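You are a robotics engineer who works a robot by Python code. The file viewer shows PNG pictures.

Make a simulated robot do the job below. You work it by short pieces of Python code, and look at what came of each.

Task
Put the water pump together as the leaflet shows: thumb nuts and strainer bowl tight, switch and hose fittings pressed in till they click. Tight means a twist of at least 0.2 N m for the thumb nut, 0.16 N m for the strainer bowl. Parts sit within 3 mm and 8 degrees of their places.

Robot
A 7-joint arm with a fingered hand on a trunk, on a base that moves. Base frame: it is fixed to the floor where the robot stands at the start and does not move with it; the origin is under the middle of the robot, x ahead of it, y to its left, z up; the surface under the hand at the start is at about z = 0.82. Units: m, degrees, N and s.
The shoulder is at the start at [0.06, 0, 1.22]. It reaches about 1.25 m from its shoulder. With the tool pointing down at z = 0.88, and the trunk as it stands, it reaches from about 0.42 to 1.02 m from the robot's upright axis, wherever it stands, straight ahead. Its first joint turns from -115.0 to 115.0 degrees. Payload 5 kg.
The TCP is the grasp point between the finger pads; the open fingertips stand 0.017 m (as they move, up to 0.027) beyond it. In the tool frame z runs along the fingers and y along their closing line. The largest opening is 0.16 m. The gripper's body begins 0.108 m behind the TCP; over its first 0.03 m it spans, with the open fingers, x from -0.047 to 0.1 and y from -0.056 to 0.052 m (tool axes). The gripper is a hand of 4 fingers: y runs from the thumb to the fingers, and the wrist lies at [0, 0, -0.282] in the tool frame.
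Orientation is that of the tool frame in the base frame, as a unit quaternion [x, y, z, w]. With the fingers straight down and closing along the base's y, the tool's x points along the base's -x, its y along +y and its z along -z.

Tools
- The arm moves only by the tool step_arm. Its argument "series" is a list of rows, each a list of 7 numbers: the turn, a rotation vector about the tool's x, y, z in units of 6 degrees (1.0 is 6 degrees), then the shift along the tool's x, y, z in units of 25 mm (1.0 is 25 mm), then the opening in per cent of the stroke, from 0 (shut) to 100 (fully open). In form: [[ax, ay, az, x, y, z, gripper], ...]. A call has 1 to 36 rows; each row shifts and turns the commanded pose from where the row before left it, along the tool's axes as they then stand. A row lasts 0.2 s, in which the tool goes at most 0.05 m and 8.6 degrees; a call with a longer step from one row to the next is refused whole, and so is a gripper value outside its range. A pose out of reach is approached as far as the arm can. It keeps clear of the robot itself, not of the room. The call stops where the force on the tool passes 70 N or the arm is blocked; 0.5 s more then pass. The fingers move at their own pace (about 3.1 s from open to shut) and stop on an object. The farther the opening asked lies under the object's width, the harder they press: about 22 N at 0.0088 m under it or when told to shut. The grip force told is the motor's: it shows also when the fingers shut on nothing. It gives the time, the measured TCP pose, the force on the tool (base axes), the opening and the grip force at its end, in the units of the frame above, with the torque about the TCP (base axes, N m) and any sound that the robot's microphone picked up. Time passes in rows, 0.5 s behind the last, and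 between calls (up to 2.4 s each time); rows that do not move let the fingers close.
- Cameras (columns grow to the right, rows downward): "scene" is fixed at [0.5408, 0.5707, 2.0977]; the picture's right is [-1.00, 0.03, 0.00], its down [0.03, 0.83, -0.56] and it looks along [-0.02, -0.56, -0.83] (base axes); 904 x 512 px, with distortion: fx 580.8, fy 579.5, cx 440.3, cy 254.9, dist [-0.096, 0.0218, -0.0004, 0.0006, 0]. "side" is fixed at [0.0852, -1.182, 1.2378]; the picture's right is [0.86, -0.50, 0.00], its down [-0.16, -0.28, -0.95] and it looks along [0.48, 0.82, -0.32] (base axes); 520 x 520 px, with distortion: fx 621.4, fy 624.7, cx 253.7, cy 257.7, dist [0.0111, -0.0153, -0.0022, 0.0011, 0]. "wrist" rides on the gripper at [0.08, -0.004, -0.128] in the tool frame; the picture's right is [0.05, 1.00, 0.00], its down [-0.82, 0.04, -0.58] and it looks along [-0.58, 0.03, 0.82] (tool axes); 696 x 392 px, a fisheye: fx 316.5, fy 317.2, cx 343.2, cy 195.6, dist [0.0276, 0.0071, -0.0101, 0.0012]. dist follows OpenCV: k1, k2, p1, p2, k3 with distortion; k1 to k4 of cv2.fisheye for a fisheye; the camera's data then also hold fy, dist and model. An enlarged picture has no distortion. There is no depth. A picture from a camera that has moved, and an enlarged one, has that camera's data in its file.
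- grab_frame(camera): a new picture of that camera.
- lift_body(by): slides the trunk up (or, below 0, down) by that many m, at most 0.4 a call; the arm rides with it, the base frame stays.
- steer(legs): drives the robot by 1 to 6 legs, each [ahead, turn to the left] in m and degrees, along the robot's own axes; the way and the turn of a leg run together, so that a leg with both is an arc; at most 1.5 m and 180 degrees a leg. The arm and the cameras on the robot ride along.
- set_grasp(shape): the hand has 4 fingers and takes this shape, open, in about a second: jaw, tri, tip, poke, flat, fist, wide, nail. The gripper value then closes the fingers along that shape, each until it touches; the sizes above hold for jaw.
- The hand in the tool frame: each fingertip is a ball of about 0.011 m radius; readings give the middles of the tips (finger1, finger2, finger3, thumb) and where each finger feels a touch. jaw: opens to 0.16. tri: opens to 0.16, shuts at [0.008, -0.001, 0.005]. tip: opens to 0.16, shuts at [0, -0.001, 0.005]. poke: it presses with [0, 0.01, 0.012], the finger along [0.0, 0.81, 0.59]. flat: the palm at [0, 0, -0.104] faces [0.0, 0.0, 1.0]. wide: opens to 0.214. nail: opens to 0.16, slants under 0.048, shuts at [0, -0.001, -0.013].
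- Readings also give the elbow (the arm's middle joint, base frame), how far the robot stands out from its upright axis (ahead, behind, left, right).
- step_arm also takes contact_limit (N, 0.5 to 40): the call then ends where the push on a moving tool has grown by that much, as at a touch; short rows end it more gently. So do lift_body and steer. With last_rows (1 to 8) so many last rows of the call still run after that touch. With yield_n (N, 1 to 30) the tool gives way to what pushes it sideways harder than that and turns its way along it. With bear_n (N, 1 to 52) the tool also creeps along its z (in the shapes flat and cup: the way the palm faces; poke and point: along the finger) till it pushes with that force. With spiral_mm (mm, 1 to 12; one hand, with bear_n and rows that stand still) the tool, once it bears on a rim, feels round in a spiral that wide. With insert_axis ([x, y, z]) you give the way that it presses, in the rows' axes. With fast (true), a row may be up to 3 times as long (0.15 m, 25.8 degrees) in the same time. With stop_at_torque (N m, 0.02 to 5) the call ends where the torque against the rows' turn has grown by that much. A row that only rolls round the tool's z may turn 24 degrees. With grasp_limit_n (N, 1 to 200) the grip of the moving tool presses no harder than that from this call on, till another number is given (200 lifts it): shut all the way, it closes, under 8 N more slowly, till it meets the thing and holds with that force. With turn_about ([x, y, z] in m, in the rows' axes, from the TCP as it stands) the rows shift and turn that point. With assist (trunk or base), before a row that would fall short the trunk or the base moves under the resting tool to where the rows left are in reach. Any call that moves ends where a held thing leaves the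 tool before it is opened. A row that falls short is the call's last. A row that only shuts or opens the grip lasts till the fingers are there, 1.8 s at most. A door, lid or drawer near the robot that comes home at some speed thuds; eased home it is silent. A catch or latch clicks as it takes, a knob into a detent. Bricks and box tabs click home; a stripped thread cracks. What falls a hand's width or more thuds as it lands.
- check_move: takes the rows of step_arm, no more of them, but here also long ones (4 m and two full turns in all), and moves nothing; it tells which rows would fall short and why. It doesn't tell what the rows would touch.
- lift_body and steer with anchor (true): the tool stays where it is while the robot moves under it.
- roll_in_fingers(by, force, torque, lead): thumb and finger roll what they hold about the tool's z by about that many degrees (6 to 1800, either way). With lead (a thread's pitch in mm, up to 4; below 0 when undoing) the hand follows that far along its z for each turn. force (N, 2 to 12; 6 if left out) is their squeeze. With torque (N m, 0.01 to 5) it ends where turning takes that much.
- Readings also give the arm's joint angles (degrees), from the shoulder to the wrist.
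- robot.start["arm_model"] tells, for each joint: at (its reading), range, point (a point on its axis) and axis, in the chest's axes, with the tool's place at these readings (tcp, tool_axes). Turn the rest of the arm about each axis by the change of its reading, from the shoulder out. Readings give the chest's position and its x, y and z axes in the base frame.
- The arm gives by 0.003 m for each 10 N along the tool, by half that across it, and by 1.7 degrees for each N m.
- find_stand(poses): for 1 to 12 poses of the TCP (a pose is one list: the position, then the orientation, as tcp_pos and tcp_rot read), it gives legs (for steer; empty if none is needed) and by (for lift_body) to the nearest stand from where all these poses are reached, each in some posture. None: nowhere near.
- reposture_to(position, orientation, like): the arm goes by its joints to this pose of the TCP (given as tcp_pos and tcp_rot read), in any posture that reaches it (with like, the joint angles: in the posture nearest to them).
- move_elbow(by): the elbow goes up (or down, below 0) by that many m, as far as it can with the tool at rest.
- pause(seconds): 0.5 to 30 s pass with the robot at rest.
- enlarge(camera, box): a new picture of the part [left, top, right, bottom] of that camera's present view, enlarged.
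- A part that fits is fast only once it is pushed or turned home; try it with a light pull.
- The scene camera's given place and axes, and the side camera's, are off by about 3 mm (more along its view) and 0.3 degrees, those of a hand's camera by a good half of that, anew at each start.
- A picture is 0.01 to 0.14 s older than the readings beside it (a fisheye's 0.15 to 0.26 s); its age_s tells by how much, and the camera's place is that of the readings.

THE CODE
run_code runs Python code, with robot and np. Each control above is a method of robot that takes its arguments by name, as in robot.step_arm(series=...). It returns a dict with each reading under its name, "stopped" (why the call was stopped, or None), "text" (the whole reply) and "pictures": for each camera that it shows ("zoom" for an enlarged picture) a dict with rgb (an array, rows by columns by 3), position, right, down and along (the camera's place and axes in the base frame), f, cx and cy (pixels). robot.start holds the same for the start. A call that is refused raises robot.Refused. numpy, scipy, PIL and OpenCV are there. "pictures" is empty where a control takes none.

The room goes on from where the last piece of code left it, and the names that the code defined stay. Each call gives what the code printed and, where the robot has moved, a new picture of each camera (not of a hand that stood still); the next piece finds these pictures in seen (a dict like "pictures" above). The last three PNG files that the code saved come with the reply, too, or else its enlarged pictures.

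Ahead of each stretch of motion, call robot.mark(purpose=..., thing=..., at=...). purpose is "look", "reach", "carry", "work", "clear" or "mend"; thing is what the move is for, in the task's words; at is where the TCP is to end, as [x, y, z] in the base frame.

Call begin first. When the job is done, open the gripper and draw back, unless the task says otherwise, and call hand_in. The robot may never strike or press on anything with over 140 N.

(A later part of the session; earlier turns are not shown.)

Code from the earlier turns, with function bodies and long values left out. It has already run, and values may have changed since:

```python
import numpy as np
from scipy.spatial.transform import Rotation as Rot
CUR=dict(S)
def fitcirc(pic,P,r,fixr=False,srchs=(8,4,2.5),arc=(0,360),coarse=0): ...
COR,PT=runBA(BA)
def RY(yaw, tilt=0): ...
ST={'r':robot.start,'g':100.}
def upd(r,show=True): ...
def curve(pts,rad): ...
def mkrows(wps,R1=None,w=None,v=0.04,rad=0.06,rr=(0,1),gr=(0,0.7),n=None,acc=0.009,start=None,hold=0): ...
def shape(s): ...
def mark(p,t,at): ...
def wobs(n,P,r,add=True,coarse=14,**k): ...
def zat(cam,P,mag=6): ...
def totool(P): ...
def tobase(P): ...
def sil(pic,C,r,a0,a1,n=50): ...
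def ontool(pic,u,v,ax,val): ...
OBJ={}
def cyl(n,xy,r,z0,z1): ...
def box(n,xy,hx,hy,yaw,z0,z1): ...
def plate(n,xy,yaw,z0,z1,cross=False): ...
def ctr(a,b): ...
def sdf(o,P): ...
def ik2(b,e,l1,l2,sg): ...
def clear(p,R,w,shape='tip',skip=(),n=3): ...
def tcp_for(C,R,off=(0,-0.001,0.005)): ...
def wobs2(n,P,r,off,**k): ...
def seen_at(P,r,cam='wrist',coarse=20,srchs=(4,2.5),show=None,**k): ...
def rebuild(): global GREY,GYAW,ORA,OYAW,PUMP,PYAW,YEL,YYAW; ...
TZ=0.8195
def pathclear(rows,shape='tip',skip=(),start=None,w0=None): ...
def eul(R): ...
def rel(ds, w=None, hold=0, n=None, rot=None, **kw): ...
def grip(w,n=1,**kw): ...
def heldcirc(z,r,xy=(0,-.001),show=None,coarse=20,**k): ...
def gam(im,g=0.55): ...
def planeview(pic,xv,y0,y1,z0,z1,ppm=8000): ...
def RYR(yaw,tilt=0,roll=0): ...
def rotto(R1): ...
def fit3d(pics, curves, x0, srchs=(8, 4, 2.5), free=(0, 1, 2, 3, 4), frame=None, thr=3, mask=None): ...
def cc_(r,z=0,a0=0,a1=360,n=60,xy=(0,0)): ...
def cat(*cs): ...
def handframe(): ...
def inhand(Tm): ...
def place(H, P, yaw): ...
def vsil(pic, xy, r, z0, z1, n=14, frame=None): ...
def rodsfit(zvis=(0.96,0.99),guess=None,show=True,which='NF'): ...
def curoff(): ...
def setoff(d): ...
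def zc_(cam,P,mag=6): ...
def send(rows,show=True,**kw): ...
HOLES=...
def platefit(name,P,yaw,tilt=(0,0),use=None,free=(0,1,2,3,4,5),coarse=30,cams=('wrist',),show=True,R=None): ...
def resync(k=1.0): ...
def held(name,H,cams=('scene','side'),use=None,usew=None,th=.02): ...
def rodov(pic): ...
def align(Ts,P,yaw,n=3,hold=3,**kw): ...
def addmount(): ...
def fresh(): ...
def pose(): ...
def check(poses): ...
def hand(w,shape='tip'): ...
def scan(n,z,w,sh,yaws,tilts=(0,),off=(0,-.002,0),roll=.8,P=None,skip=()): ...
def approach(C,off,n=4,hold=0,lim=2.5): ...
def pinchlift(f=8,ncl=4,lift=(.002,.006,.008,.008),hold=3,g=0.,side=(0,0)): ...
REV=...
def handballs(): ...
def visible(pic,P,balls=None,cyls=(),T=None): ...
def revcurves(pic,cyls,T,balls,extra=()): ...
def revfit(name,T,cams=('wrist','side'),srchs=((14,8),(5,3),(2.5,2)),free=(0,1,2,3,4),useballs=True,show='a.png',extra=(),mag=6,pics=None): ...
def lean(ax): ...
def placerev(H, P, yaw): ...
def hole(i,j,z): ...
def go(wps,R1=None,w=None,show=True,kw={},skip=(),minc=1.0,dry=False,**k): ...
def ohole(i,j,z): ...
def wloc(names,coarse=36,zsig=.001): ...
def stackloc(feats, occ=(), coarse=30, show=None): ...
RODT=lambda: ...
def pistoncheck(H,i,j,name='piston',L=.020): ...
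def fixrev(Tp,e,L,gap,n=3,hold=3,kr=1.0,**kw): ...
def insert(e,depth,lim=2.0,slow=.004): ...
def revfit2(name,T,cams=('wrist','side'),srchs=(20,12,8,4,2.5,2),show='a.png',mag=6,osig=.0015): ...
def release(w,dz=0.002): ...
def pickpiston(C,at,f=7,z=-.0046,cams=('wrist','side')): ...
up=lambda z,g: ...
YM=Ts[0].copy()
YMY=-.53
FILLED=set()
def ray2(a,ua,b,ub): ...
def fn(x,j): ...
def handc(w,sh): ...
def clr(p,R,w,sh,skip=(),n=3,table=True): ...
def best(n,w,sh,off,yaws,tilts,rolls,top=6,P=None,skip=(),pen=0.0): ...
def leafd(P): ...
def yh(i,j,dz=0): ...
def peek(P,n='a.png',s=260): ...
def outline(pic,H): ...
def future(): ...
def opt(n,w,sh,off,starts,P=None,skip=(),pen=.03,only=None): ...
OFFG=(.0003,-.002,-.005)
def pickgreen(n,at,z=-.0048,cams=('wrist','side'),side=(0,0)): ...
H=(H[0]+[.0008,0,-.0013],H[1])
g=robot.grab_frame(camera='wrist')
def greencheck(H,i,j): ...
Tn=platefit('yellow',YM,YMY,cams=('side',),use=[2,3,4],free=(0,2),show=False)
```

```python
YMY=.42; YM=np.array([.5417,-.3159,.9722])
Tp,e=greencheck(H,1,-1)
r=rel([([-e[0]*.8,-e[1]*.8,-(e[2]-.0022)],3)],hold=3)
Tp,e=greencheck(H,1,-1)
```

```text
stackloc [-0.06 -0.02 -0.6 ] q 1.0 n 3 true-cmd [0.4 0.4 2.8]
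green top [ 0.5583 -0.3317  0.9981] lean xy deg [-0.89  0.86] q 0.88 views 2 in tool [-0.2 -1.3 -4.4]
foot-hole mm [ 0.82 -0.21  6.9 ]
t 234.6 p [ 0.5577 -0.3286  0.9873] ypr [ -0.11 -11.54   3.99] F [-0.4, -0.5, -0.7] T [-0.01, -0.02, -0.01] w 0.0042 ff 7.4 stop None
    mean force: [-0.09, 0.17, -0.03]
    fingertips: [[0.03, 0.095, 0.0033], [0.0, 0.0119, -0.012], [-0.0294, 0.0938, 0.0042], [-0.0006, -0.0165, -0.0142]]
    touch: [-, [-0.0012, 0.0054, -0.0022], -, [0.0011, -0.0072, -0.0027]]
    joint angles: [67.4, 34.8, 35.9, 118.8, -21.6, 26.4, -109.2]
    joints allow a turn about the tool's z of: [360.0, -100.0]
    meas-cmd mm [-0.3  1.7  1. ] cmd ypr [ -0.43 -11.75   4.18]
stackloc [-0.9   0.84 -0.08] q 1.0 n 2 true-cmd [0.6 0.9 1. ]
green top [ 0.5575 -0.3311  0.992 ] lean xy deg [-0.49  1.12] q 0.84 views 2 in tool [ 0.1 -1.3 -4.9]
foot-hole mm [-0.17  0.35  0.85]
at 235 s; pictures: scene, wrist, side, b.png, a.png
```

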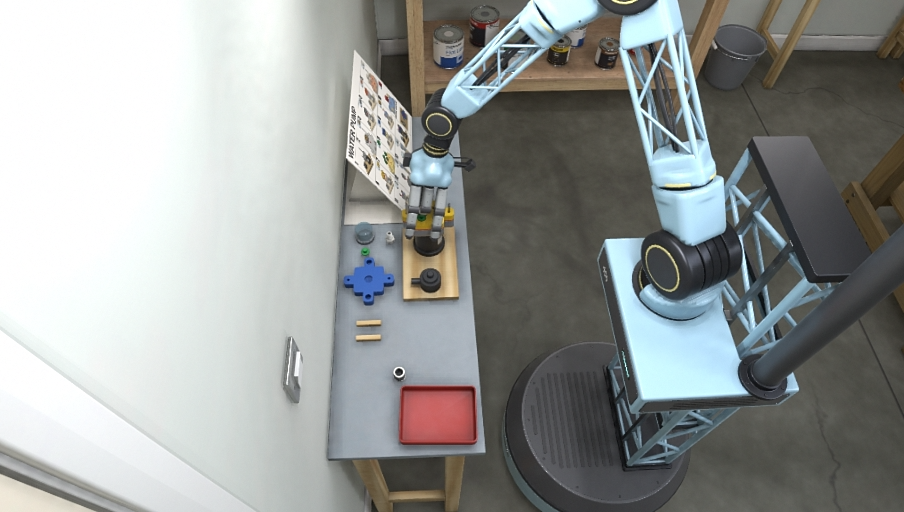

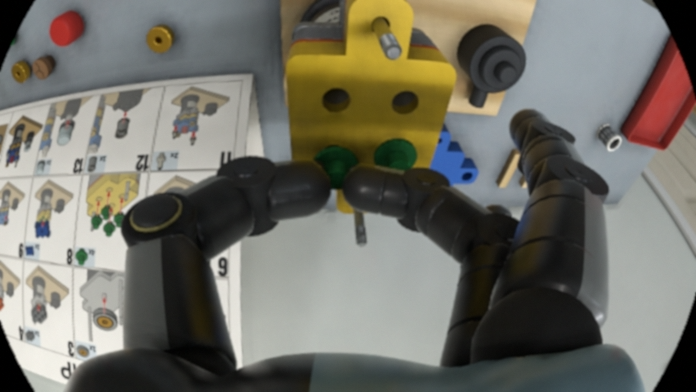

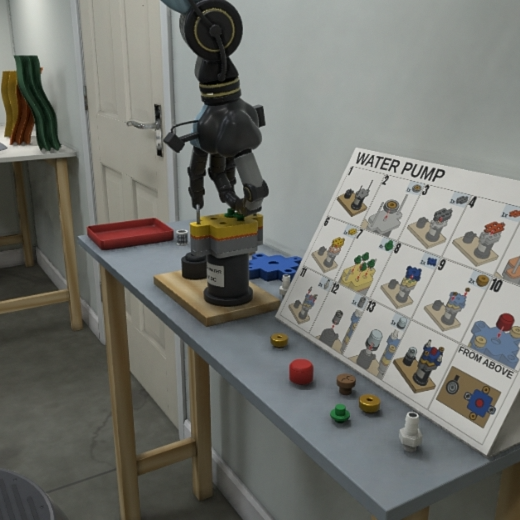

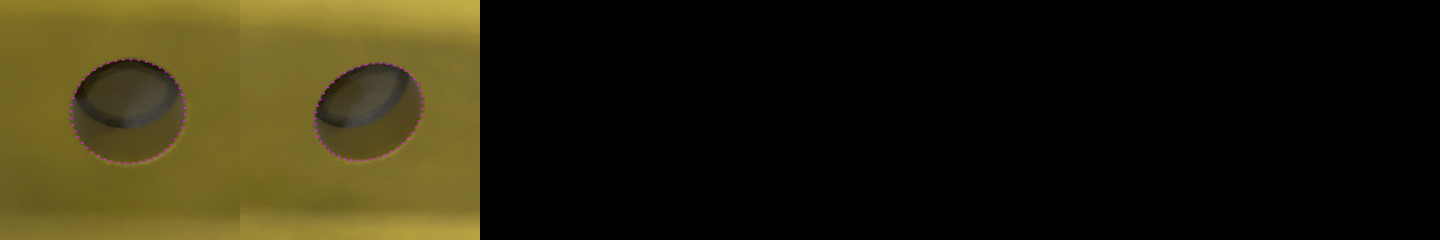

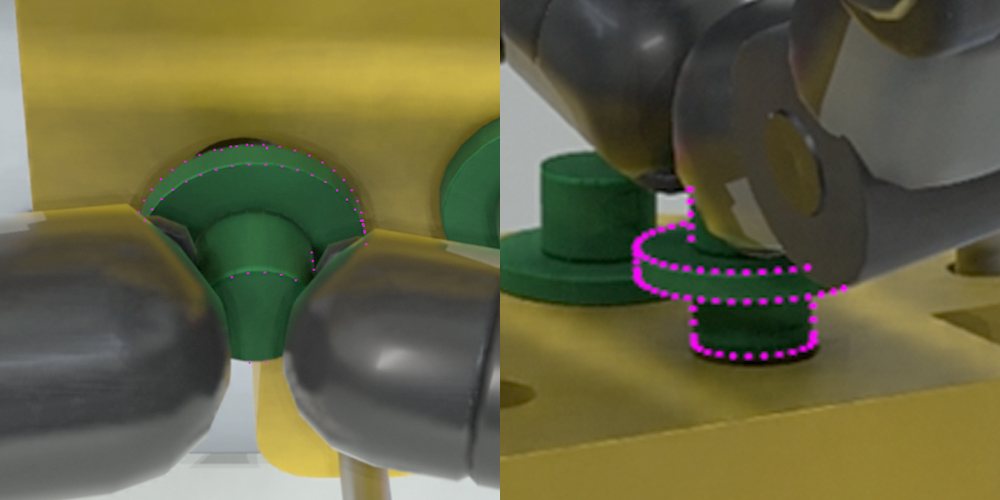

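```python
r=rel([([0,-.0002,-.0012],2),([0,0,-.002],2),([0,0,-.0042],3)],contact_limit=2,hold=2)
peek(yh(1,-1,.006))
```

```text
t 236.7 p [ 0.5582 -0.3302  0.9802] ypr [ -0.11 -11.59   3.87] F [-0.4, 0.2, 1.4] T [0.0, 0.05, -0.01] w 0.0042 ff 6.8 stop stopped in row 8: the force on the tool changed by as much as was asked; the commanded pose now lies on the row's line, as far along as the tool got
    fingertips: [[0.03, 0.095, 0.0033], [0.0, 0.0119, -0.012], [-0.0294, 0.0938, 0.0042], [-0.0006, -0.0165, -0.0142]]
    touch: [-, [0.0005, 0.0048, -0.0028], -, [0.0009, -0.0075, -0.0032]]
    joint angles: [66.8, 35.6, 35.2, 118.7, -22.1, 25.7, -108.9]
    joints allow a turn about the tool's z of: [360.0, -100.0]
    stopped in row 8: the force on the tool changed by as much as was asked; the commanded pose now lies on the row's line, as far along as the tool got
    meas-cmd mm [0.2 0.4 0. ] cmd ypr [ -0.43 -11.75   4.18]
at 237 s; pictures: scene, wrist, side, a.png
```

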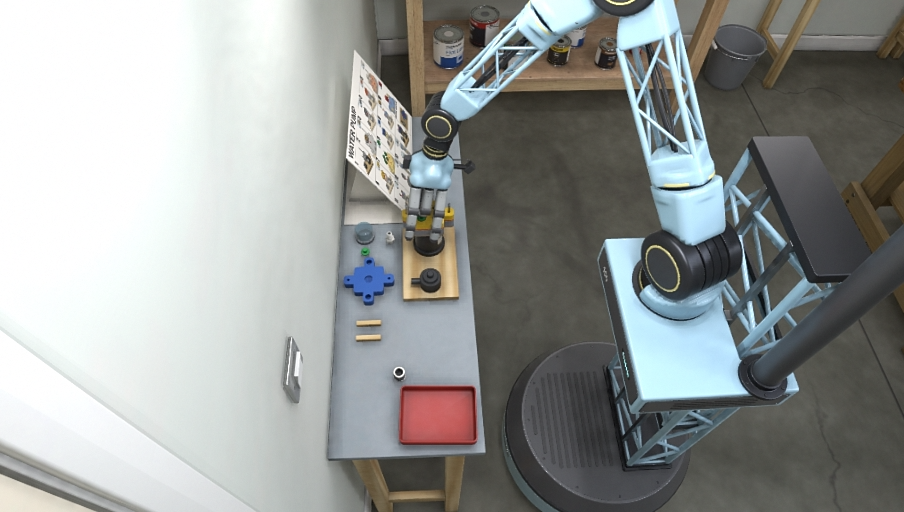

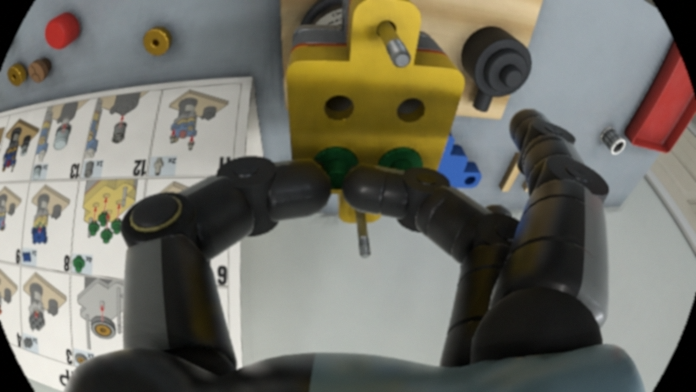

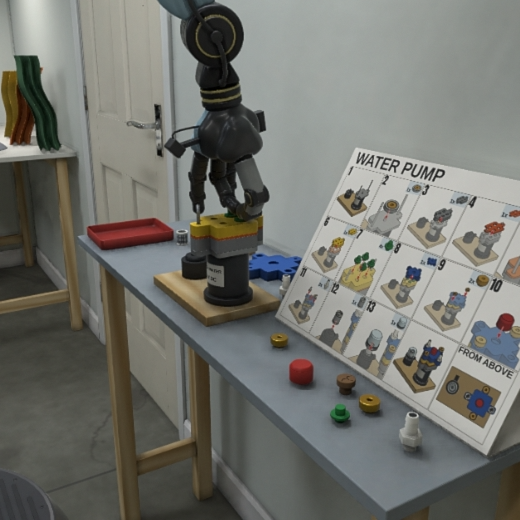

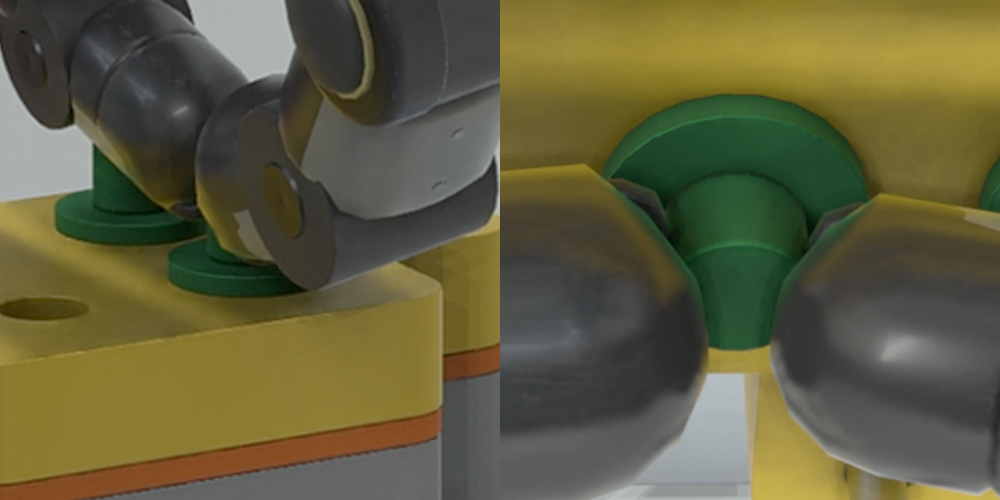

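```python
FILLED.add((1,-1)); cyl('v1m',yh(1,-1),.006,.972,.9841); cyl('v1m',yh(1,-1),.0115,.972,.9751)
BL=np.array([.6976,-.2099,.8391]); OFFN=(0,-.001,.005)
for y0 in(26.57,-26.57,63.43,-63.43,116.57,-116.57,153.43,-153.43):
    res=[]
    for t in(-12,-6,0,6,12):
        R=RYR(y0+.4,t,1); p=tcp_for([BL[0],BL[1],TZ+.0145],R,OFFN)
        c=min(clr(p,R,.103,'nail',skip=['blue','g1'],table=False,n=1)+clr(p,R,.09,'nail+',skip=['blue','g1'],table=False,n=1))
        p2=tcp_for([YM[0],YM[1],.972+.0145],R,OFFN); c2=clr(p2,R,.103,'nail+',skip=['blue','g1','yellow','orange','grey'],table=False,n=1)[0]
        res.append((t,c,c2))
    print(y0,res)
```

```text
26.57 [(-12, (-34.1, 'wall'), (20.1, 'v1m')), (-6, (-7.6, 'wall'), (20.1, 'v1m')), (0, (1.4, 'bar2'), (20.1, 'v1m')), (6, (4.5, 'bar2'), (20.1, 'v1m')), (12, (5.0, 'yellow'), (20.2, 'v1m'))]
-26.57 [(-12, (-30.6, 'wall'), (21.7, 'v11')), (-6, (-11.6, 'wall'), (21.7, 'v11')), (0, (-10.1, 'wall'), (21.7, 'v11')), (6, (-8.2, 'wall'), (21.7, 'v11')), (12, (-6.1, 'wall'), (21.7, 'v11'))]
63.43 [(-12, (-12.9, 'strainer'), (12.5, 'rodF')), (-6, (-13.5, 'strainer'), (12.6, 'rodF')), (0, (-12.7, 'strainer'), (12.7, 'rodF')), (6, (-13.7, 'strainer'), (12.8, 'rodF')), (12, (-16.6, 'base'), (12.9, 'rodF'))]
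-63.43 [(-12, (-53.4, 'wall'), (12.9, 'rodN')), (-6, (-52.8, 'wall'), (12.8, 'rodN')), (0, (-52.0, 'wall'), (12.7, 'rodN')), (6, (-51.0, 'wall'), (12.6, 'rodN')), (12, (-49.9, 'wall'), (12.6, 'rodN'))]
116.57 [(-12, (-16.6, 'base'), (13.2, 'rodF')), (-6, (-13.5, 'base'), (13.1, 'rodF')), (0, (-10.3, 'base'), (13.0, 'rodF')), (6, (-8.6, 'wall'), (12.9, 'rodF')), (12, (-11.7, 'wall'), (12.8, 'rodF'))]
-116.57 [(-12, (-49.9, 'wall'), (12.7, 'rodN')), (-6, (-51.0, 'wall'), (12.7, 'rodN')), (0, (-52.0, 'wall'), (12.8, 'rodN')), (6, (-52.8, 'wall'), (12.9, 'rodN')), (12, (-53.4, 'wall'), (13.0, 'rodN'))]
153.43 [(-12, (0.5, 'base'), (20.6, 'v11')), (-6, (-0.8, 'wall'), (20.6, 'v11')), (0, (-14.3, 'wall'), (20.5, 'v11')), (6, (-26.9, 'wall'), (20.5, 'v11')), (12, (-38.5, 'wall'), (20.5, 'v11'))]
-153.43 [(-12, (-11.3, 'bowl'), (21.3, 'v1m')), (-6, (-10.2, 'bowl'), (21.3, 'v1m')), (0, (-10.1, 'wall'), (21.3, 'v1m')), (6, (-22.2, 'wall'), (21.3, 'v1m')), (12, (-33.9, 'wall'), (21.3, 'v1m'))]
at 237 s; pictures: none, as the robot has not moved
```

```python
mark('clear','green valve',ST['cmd'][0]+[0,0,.05])
r=release(.011,dz=-.0003)
Rg=RYR(40,0,3); pg=tcp_for(PT['g4'],Rg,OFFG); p0=ST['cmd'][0]; print(clr(pg,Rg,.011,'nail+',skip=['g4']))
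mark('reach','green valve',pg)
r=go([p0+[0,0,.06],[.505,-.50,1.04],[pg[0]-.003,pg[1]+.015,.93],pg+[0,0,.017]],Rg,w=.011,rr=(.25,.85),rad=.05,hold=3,skip=['v11','v1m'],v=.045)
wloc(['g4','nut2'])
```

```text
t 238.2 p [ 0.5581 -0.3302  0.9801] ypr [ -0.12 -11.6    3.89] F [-0.3, -0.2, -0.5] T [0.0, 0.02, 0.01] w 0.011 ff 0.0 stop None
    fingertips: [[0.0299, 0.1157, -0.0072], [0.0008, 0.0154, -0.0119], [-0.0291, 0.1168, -0.0075], [0.0002, -0.0179, -0.0136]]
    joint angles: [66.8, 35.6, 35.2, 118.7, -22.1, 25.7, -108.9]
    joints allow a turn about the tool's z of: [360.0, -100.0]
    meas-cmd mm [ 0.1  0.3 -0.4] cmd ypr [ -0.43 -11.75   4.18]
[(3.6, 'table'), (13.3, 'nut2'), (15.2, 'fitA')]
rows 19 target [ 0.4929 -0.6821  0.8507] clear [(10.0, 'yellow', 0), (16.9, 'g4', 15), (23.7, 'nut2', 15), (24.2, 'rodF', 0)]
t 242.4 p [ 0.4958 -0.6821  0.8529] ypr [40.38  0.38  2.8 ] F [0.7, -0.4, 0.9] T [0.0, -0.02, 0.0] w 0.0112 ff 0.0 stop None
    mean force: [0.04, -0.2, -0.16]
    fingertips: [[0.03, 0.1245, -0.0153], [0.0008, 0.0154, -0.0119], [-0.0302, 0.124, -0.0147], [0.0002, -0.0179, -0.0136]]
    joint angles: [75.7, 66.7, 34.1, 72.1, -39.8, 55.7, -164.4]
    joints allow a turn about the tool's z of: [360.0, -10.0]
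    meas-cmd mm [3.  0.  2.3] cmd ypr [40.  0.  3.]
  no g4 0.32
  no nut2 0.0
wloc [] [0. 0. 0.] res []
true-cmd [3.  0.  2.3]
at 242 s; pictures: scene, wrist, side, 1007_zoom.png, 1008_zoom.png
```

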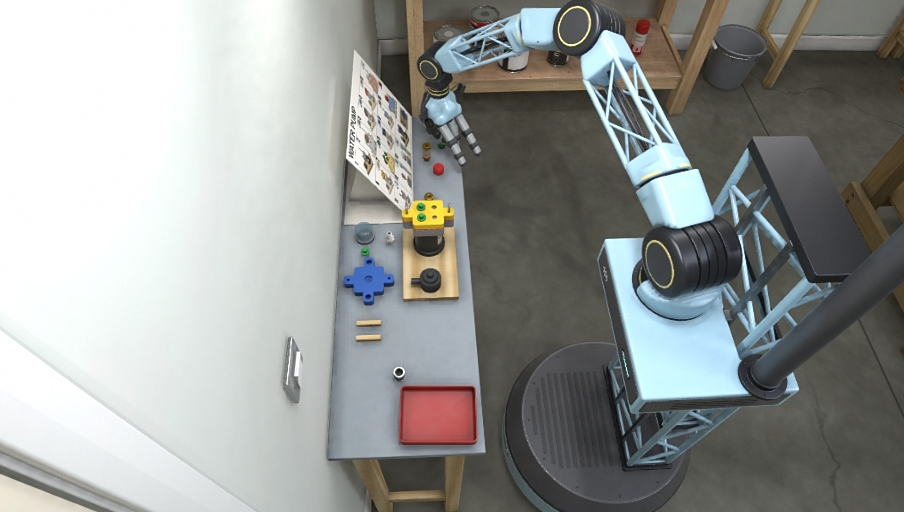

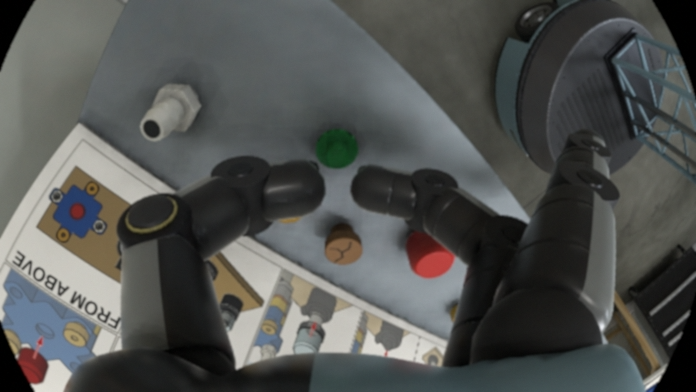

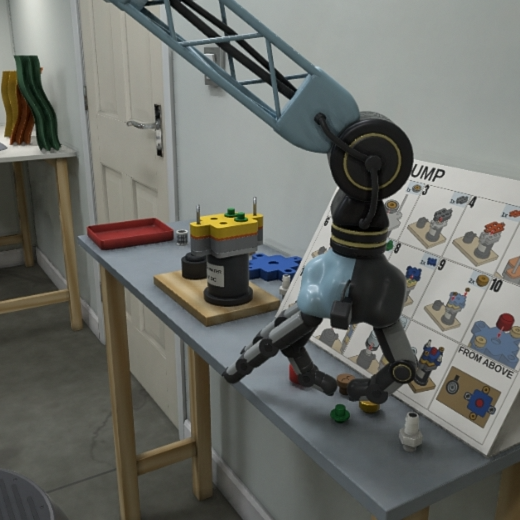

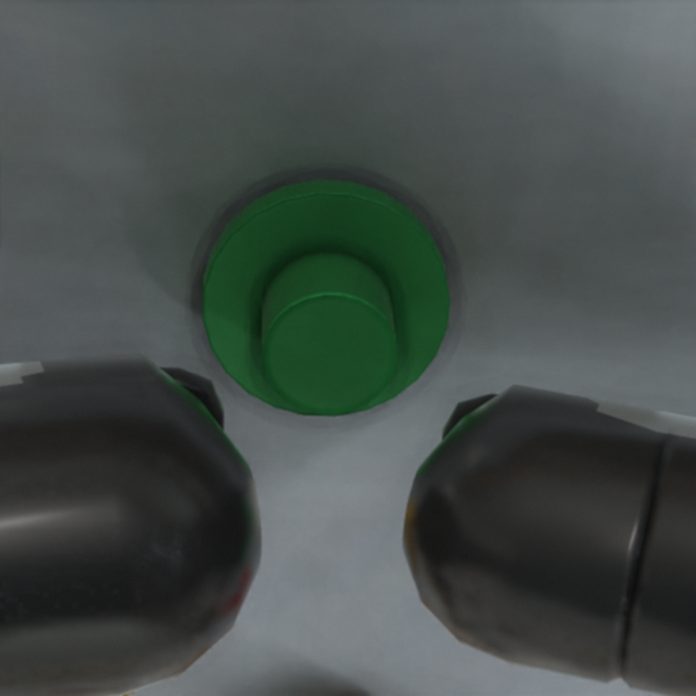

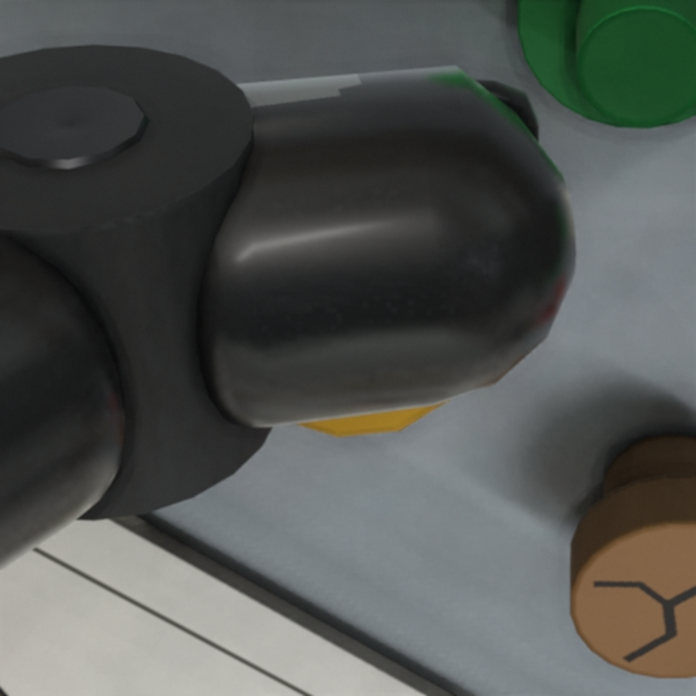

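```python
T=revfit('green',(PT['g4']+[.001,-.001,0],np.eye(3)),cams=('wrist',),srchs=((24,14),(8,5),(3,2)),free=(0,1,2))
print(T[0]-PT['g4'])
C,rr,q=fitcirc(zc_('wrist',PT['fitA']),PT['fitA'],.0043,fixr=True,coarse=40,srchs=(4,2.5)); print('fitA',C-PT['fitA'],q)
T2=revfit('green',(PT['g4'],np.eye(3)),cams=('side',),srchs=((10,6),(4,3),(2,2)),free=(0,2),show=None); print(T2[0]-PT['g4'])
```

```text
green top [ 0.4946 -0.6838  0.8389] lean xy deg [0. 0.] q 0.78 views 1 in tool [ 1.9 -1.2 14. ]
[0.0005 0.0003 0.0003]
fitA [ 0.0008 -0.0002  0.    ] 0.5138888888888888
green top [ 0.4941 -0.6841  0.8388] lean xy deg [0. 0.] q 0.85 views 1 in tool [ 2.5 -1.  14.1]
[-0.      0.      0.0002]
at 242 s; pictures: a.png
```

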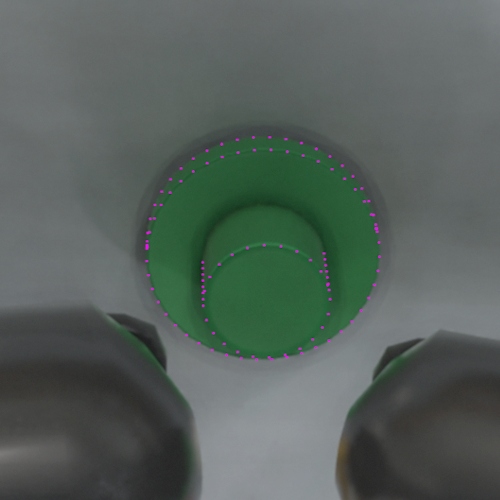

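```python
setoff([.0002,0,.0009])
H=pickgreen('g4',yh(-1,1,.008),z=-.0050)
```

```text
approach mm [ -2.8  -0.1 -18.4]
t 244.0 p [ 0.4915 -0.6844  0.8337] ypr [40.31  0.4   2.77] F [-0.4, -0.3, -0.4] T [0.02, 0.01, -0.02] w 0.0112 ff 0.1 stop None
    fingertips: [[0.03, 0.1245, -0.0153], [0.0008, 0.0154, -0.0119], [-0.0302, 0.124, -0.0147], [0.0002, -0.0179, -0.0136]]
    joint angles: [75.6, 68.0, 33.4, 71.8, -40.1, 54.6, -164.4]
    joints allow a turn about the tool's z of: [360.0, -10.0]
    meas-cmd mm [ 1.4 -2.2  1.4] cmd ypr [40.  0.  3.]
t 246.9 p [ 0.4924 -0.6843  0.8669] ypr [40.38  0.37  2.81] F [0.4, 0.2, 1.0] T [-0.02, 0.02, -0.01] w 0.0045 ff 7.2 stop None
    mean force: [-0.54, 0.15, 0.21]
    fingertips: [[0.0295, 0.0971, 0.004], [0.0005, 0.0125, -0.0126], [-0.0299, 0.0945, 0.0061], [-0.0002, -0.0154, -0.0136]]
    touch: [-, [-0.0001, 0.0054, -0.0038], -, [-0.0018, -0.0071, -0.0032]]
    joint angles: [76.6, 66.0, 35.2, 72.6, -40.3, 56.6, -164.1]
    joints allow a turn about the tool's z of: [360.0, -10.0]
    meas-cmd mm [ 2.3 -2.1  4.8] cmd ypr [40.  0.  3.]
green in tool [-0.5 -1.7 -3.6] lean [-1.61  1.37] off [-2.6 -4.3  3.8] q 0.96
at 247 s; pictures: scene, wrist, side, a.png
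```

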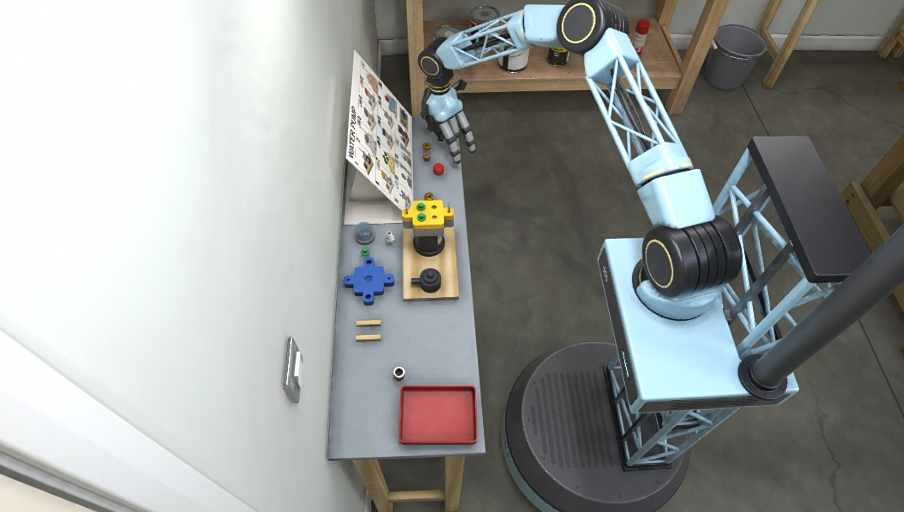

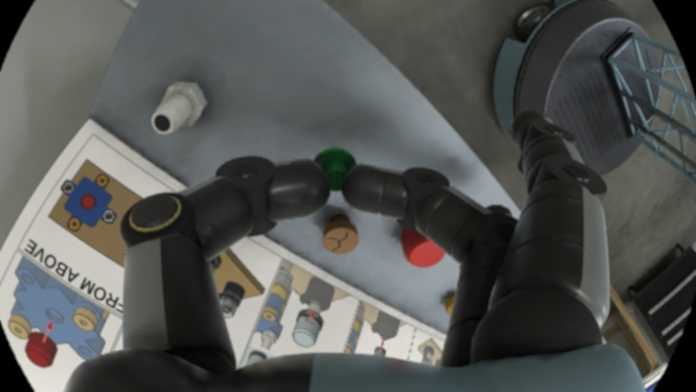

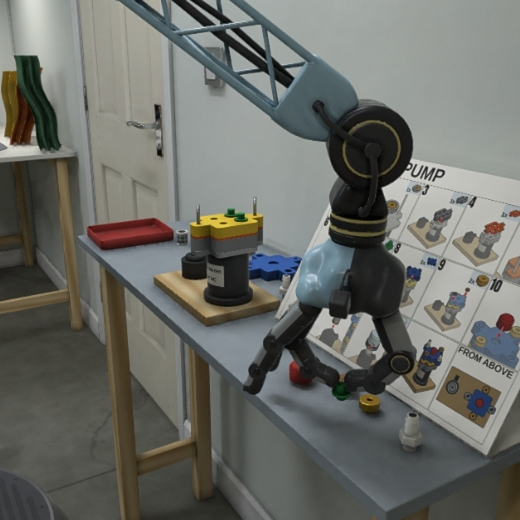

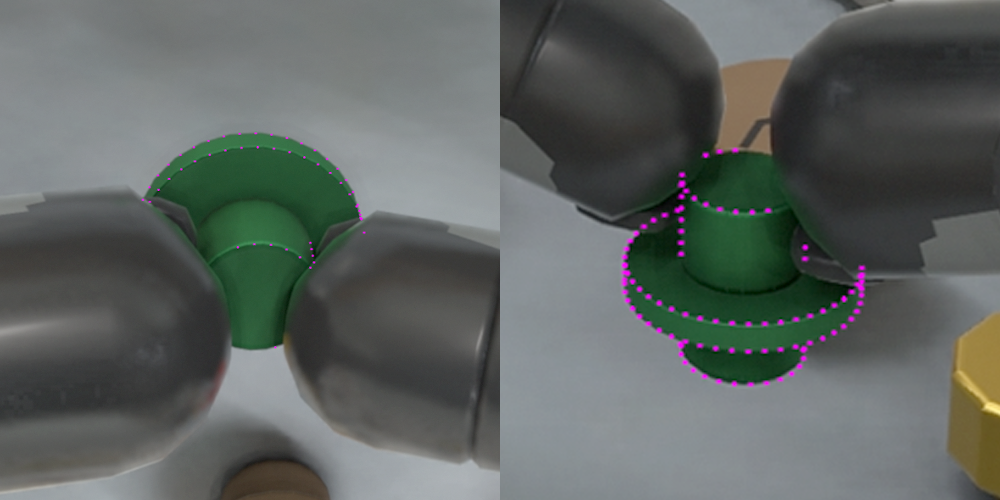

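```python
OBJ['g4']=[]; H=(H[0]+[.0006,0,-.0011],H[1])
pt,Rt=placerev(H,yh(-1,1,.019+.0045),0); print(pt,eul(Rt),'seated clearance',clr(pt-[0,0,.0115],Rt,.005,'nail+')); p0=ST['cmd'][0]
r=go([p0+[0,.02,.10],[.505,-.47,1.05],pt+[0,-.02,.05],pt],Rt,rad=.05,hold=3,v=.04,rr=(.1,.7))
Tp,e=greencheck(H,-1,1)
```

```text
[ 0.5257 -0.298   0.9911] [0.03 0.71 4.9 ] seated clearance [(7.1, 'yellow'), (11.8, 'v1m'), (16.1, 'v11')]
rows 20 target [ 0.5257 -0.298   0.9911] clear [(15.5, 'v1m', 16), (18.2, 'v11', 16), (18.9, 'yellow', 16), (26.1, 'rodN', 16)]
t 251.0 p [ 0.5256 -0.297   0.9904] ypr [0.5  0.91 4.59] F [-0.3, -0.7, -0.8] T [0.03, 0.0, 0.02] w 0.0044 ff 7.0 stop None
    mean force: [-0.07, -0.04, -0.42]
    fingertips: [[0.0295, 0.0971, 0.004], [0.0005, 0.0125, -0.0126], [-0.0299, 0.0945, 0.0061], [-0.0002, -0.0154, -0.0136]]
    touch: [-, [0.0001, 0.0049, -0.0026], -, [-0.002, -0.0067, -0.002]]
    joint angles: [61.7, 34.0, 34.2, 117.8, -24.1, 38.9, -102.5]
    joints allow a turn about the tool's z of: [350.0, -100.0]
    meas-cmd mm [-0.   1.  -0.7] cmd ypr [0.03 0.71 4.9 ]
stackloc [-1.64 -0.62  1.27] q 0.95 n 3 true-cmd [ 1.6  1.6 -2. ]
green top [ 0.5271 -0.2983  0.994 ] lean xy deg [-0.82  1.26] q 0.84 views 2 in tool [ 0.2 -1.5 -5. ]
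foot-hole mm [1.83 1.34 2.8 ]
at 251 s; pictures: scene, wrist, side, b.png, a.png
```

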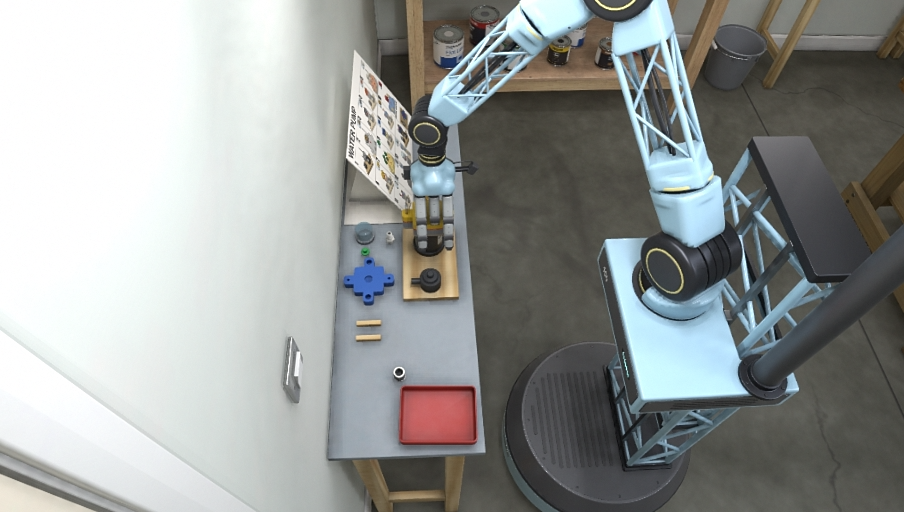

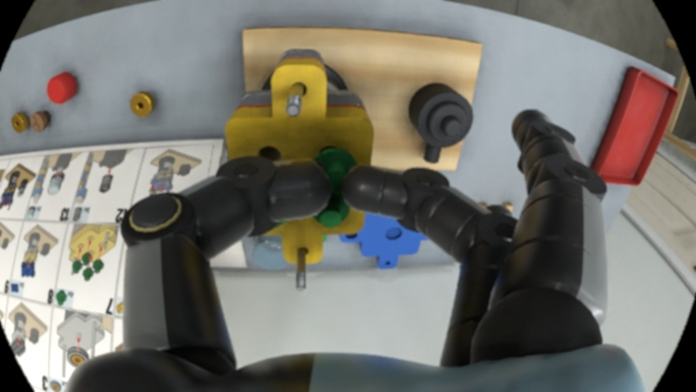

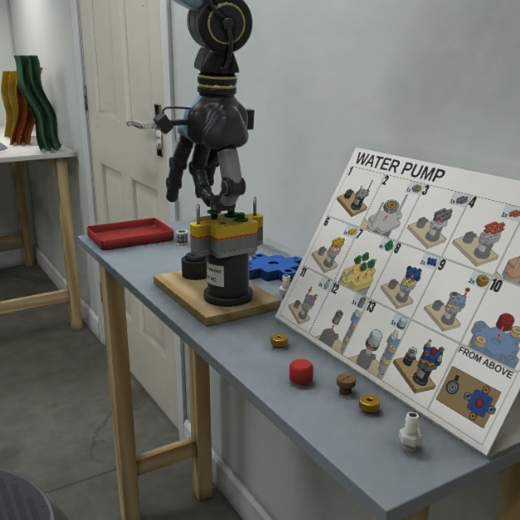

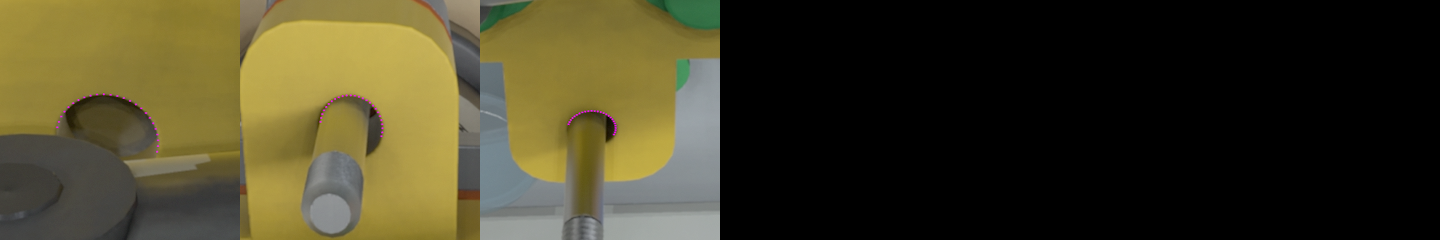

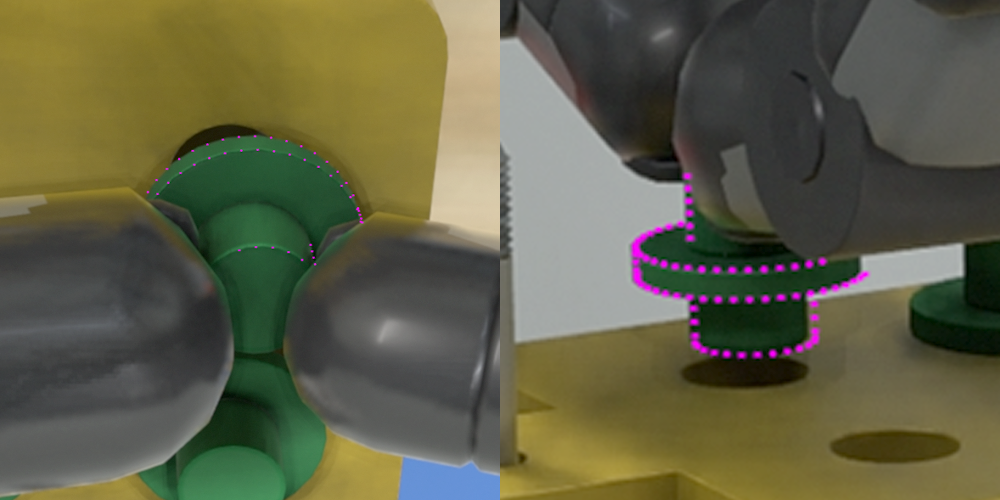

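```python
YM=np.array([.5417,-.3153,.9722])
Tp,e=greencheck(H,-1,1)
r=rel([([-e[0]*.7,-e[1]*.7,-(e[2]-.0016)],3)],hold=3)
Tp,e=greencheck(H,-1,1)
```

```text
stackloc [ 0.05 -0.56 -0.01] q 1.0 n 3 true-cmd [ 1.6  2.2 -2. ]
green top [ 0.5272 -0.2977  0.9938] lean xy deg [-0.59  1.16] q 0.94 views 2 in tool [ 0.1 -1.5 -4.8]
foot-hole mm [1.82 1.34 2.63]
t 252.3 p [ 0.5236 -0.2976  0.9883] ypr [0.42 0.97 4.6 ] F [-0.6, -0.6, -0.1] T [-0.02, -0.02, 0.0] w 0.0044 ff 6.5 stop None
    mean force: [0.01, 0.1, -0.11]
    fingertips: [[0.0295, 0.0971, 0.004], [0.0005, 0.0125, -0.0126], [-0.0299, 0.0945, 0.0061], [-0.0002, -0.0154, -0.0136]]
    touch: [-, [0.0002, 0.0051, -0.0027], -, [-0.0025, -0.0067, -0.0017]]
    joint angles: [61.9, 34.0, 34.1, 117.8, -24.2, 38.9, -102.8]
    joints allow a turn about the tool's z of: [350.0, -100.0]
    meas-cmd mm [-0.8  1.3 -1.8] cmd ypr [0.03 0.71 4.9 ]
stackloc [-1.87  0.41 -0.8 ] q 0.98 n 3 true-cmd [ 1.1  0.9 -1. ]
green top [ 0.5258 -0.2998  0.9933] lean xy deg [-0.41  1.24] q 0.93 views 2 in tool [-0.2 -1.5 -4.3]
foot-hole mm [ 0.32 -0.8   2.09]
at 252 s; pictures: scene, wrist, side, b.png, a.png
```

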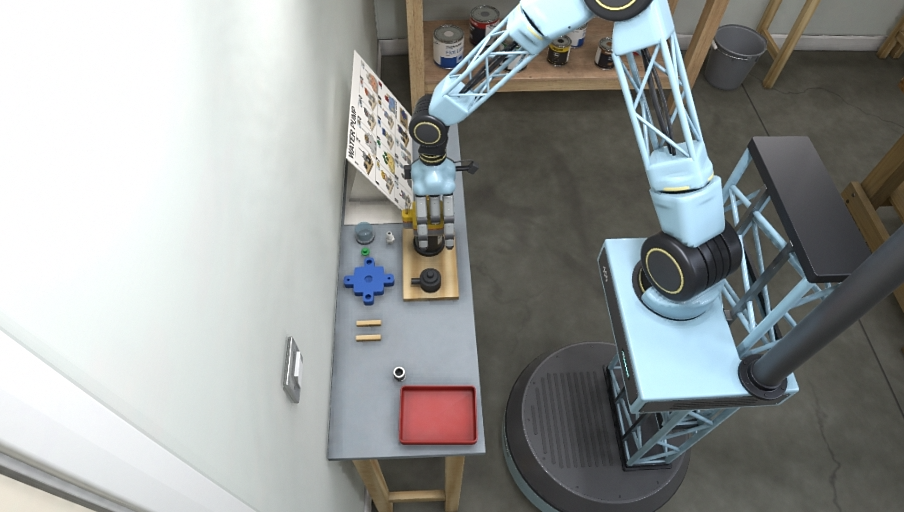

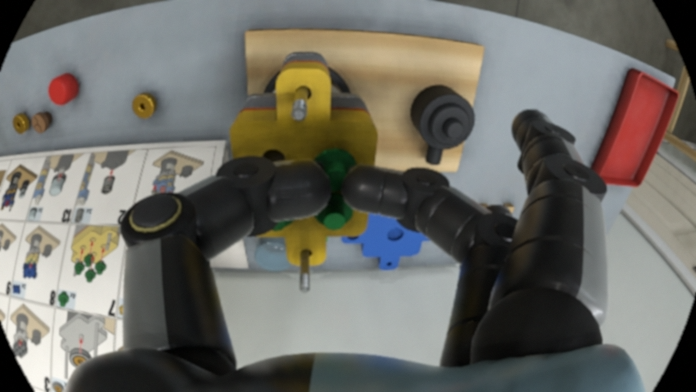

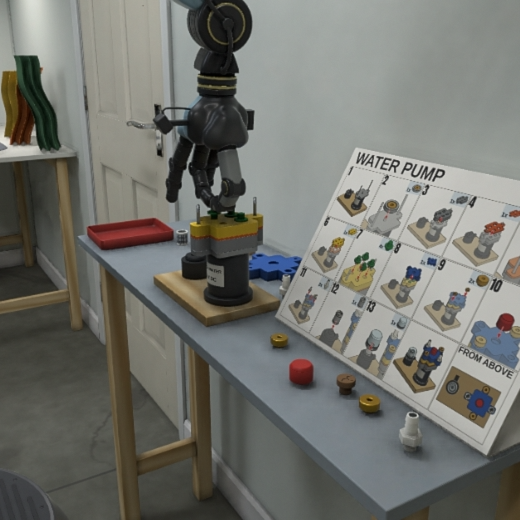

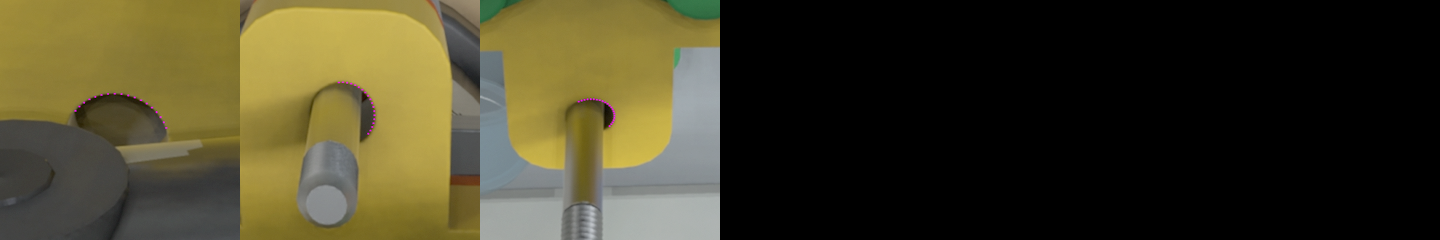

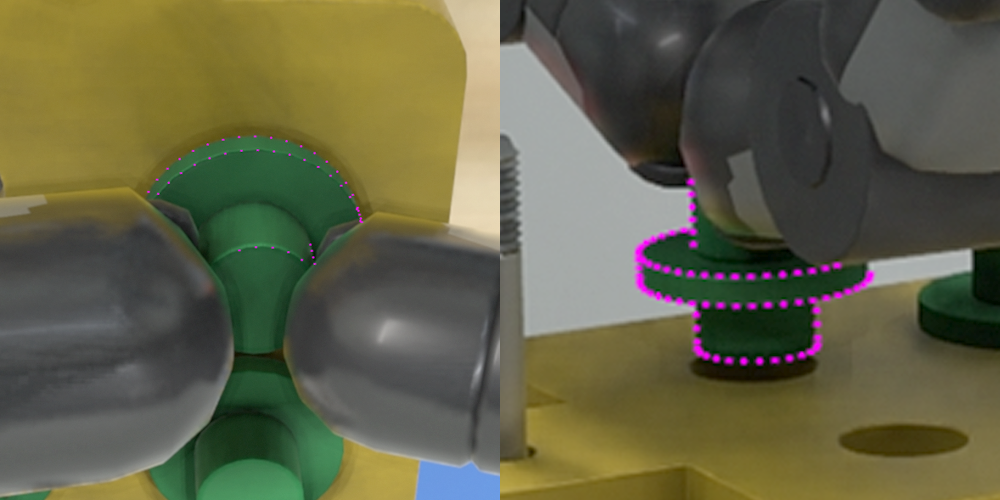

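```python
r=rel([([-.0003,.0005,-.0005],2),([0,0,-.0035],4),([0,0.0002,-.0047],3)],contact_limit=2,hold=2)
peek(yh(-1,1,.006))
```

```text
t 254.3 p [ 0.525  -0.2985  0.9861] ypr [0.46 0.9  4.63] F [-0.8, 0.4, 0.2] T [0.02, 0.02, 0.01] w 0.0042 ff 6.9 stop stopped in row 8: the force on the tool changed by as much as was asked; the commanded pose now lies on the row's line, as far along as the tool got
    fingertips: [[0.0295, 0.0971, 0.004], [0.0005, 0.0125, -0.0126], [-0.0299, 0.0945, 0.0061], [-0.0002, -0.0154, -0.0136]]
    touch: [-, [-0.0004, 0.0052, -0.0027], -, [-0.0016, -0.0069, -0.002]]
    joint angles: [61.8, 34.3, 33.9, 117.8, -24.4, 38.6, -102.7]
    joints allow a turn about the tool's z of: [350.0, -100.0]
    stopped in row 8: the force on the tool changed by as much as was asked; the commanded pose now lies on the row's line, as far along as the tool got
    meas-cmd mm [ 0.9 -0.1 -0. ] cmd ypr [0.03 0.71 4.9 ]
at 254 s; pictures: scene, wrist, side, a.png
```

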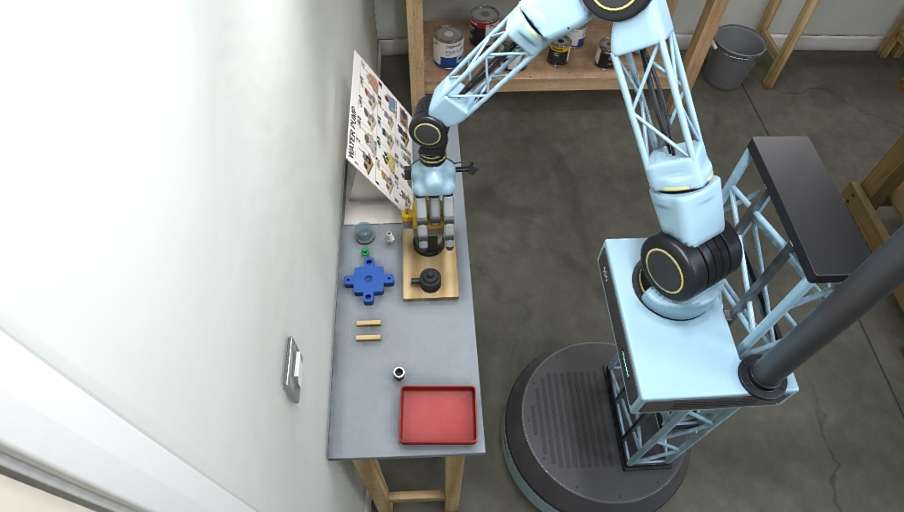

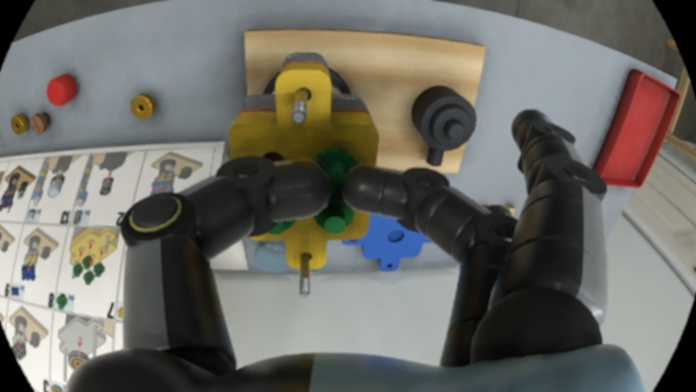

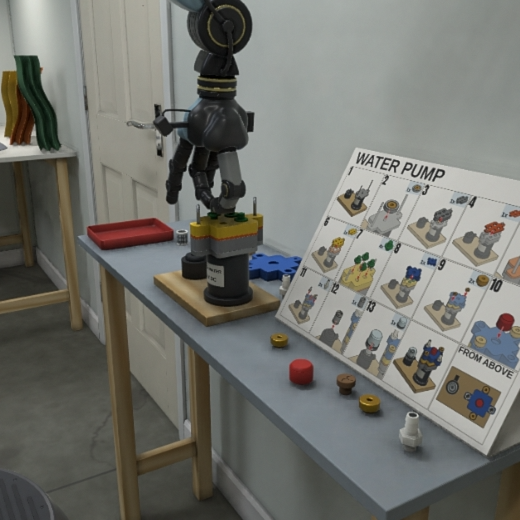

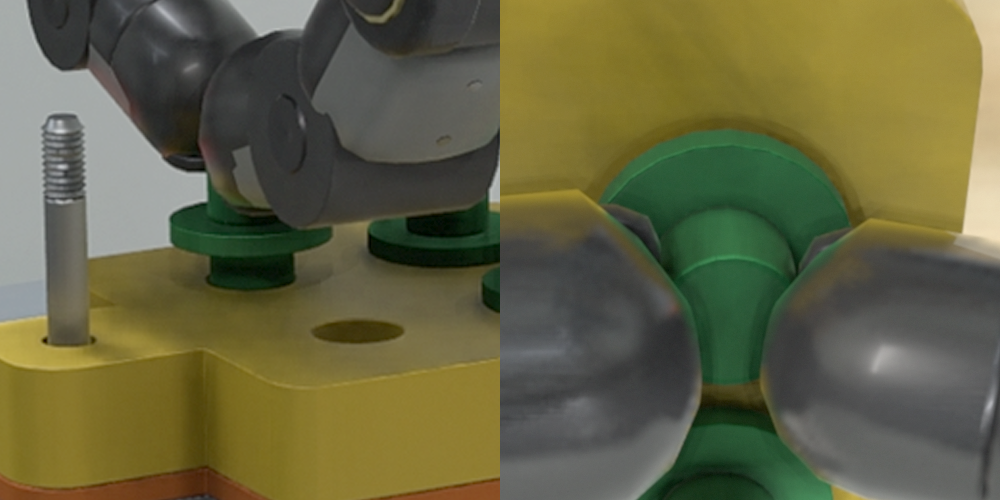

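```python
Tp,e=greencheck(H,-1,1)
```

```text
stackloc [-0.71 -0.39  0.37] q 1.0 n 3 true-cmd [ 1.6  0.3 -0.4]
green top [ 0.5256 -0.2999  0.9905] lean xy deg [-0.94  1.14] q 0.88 views 2 in tool [ 0.1 -1.4 -4.9]
foot-hole mm [ 0.37 -0.83 -0.73]
at 254 s; pictures: b.png, a.png
```

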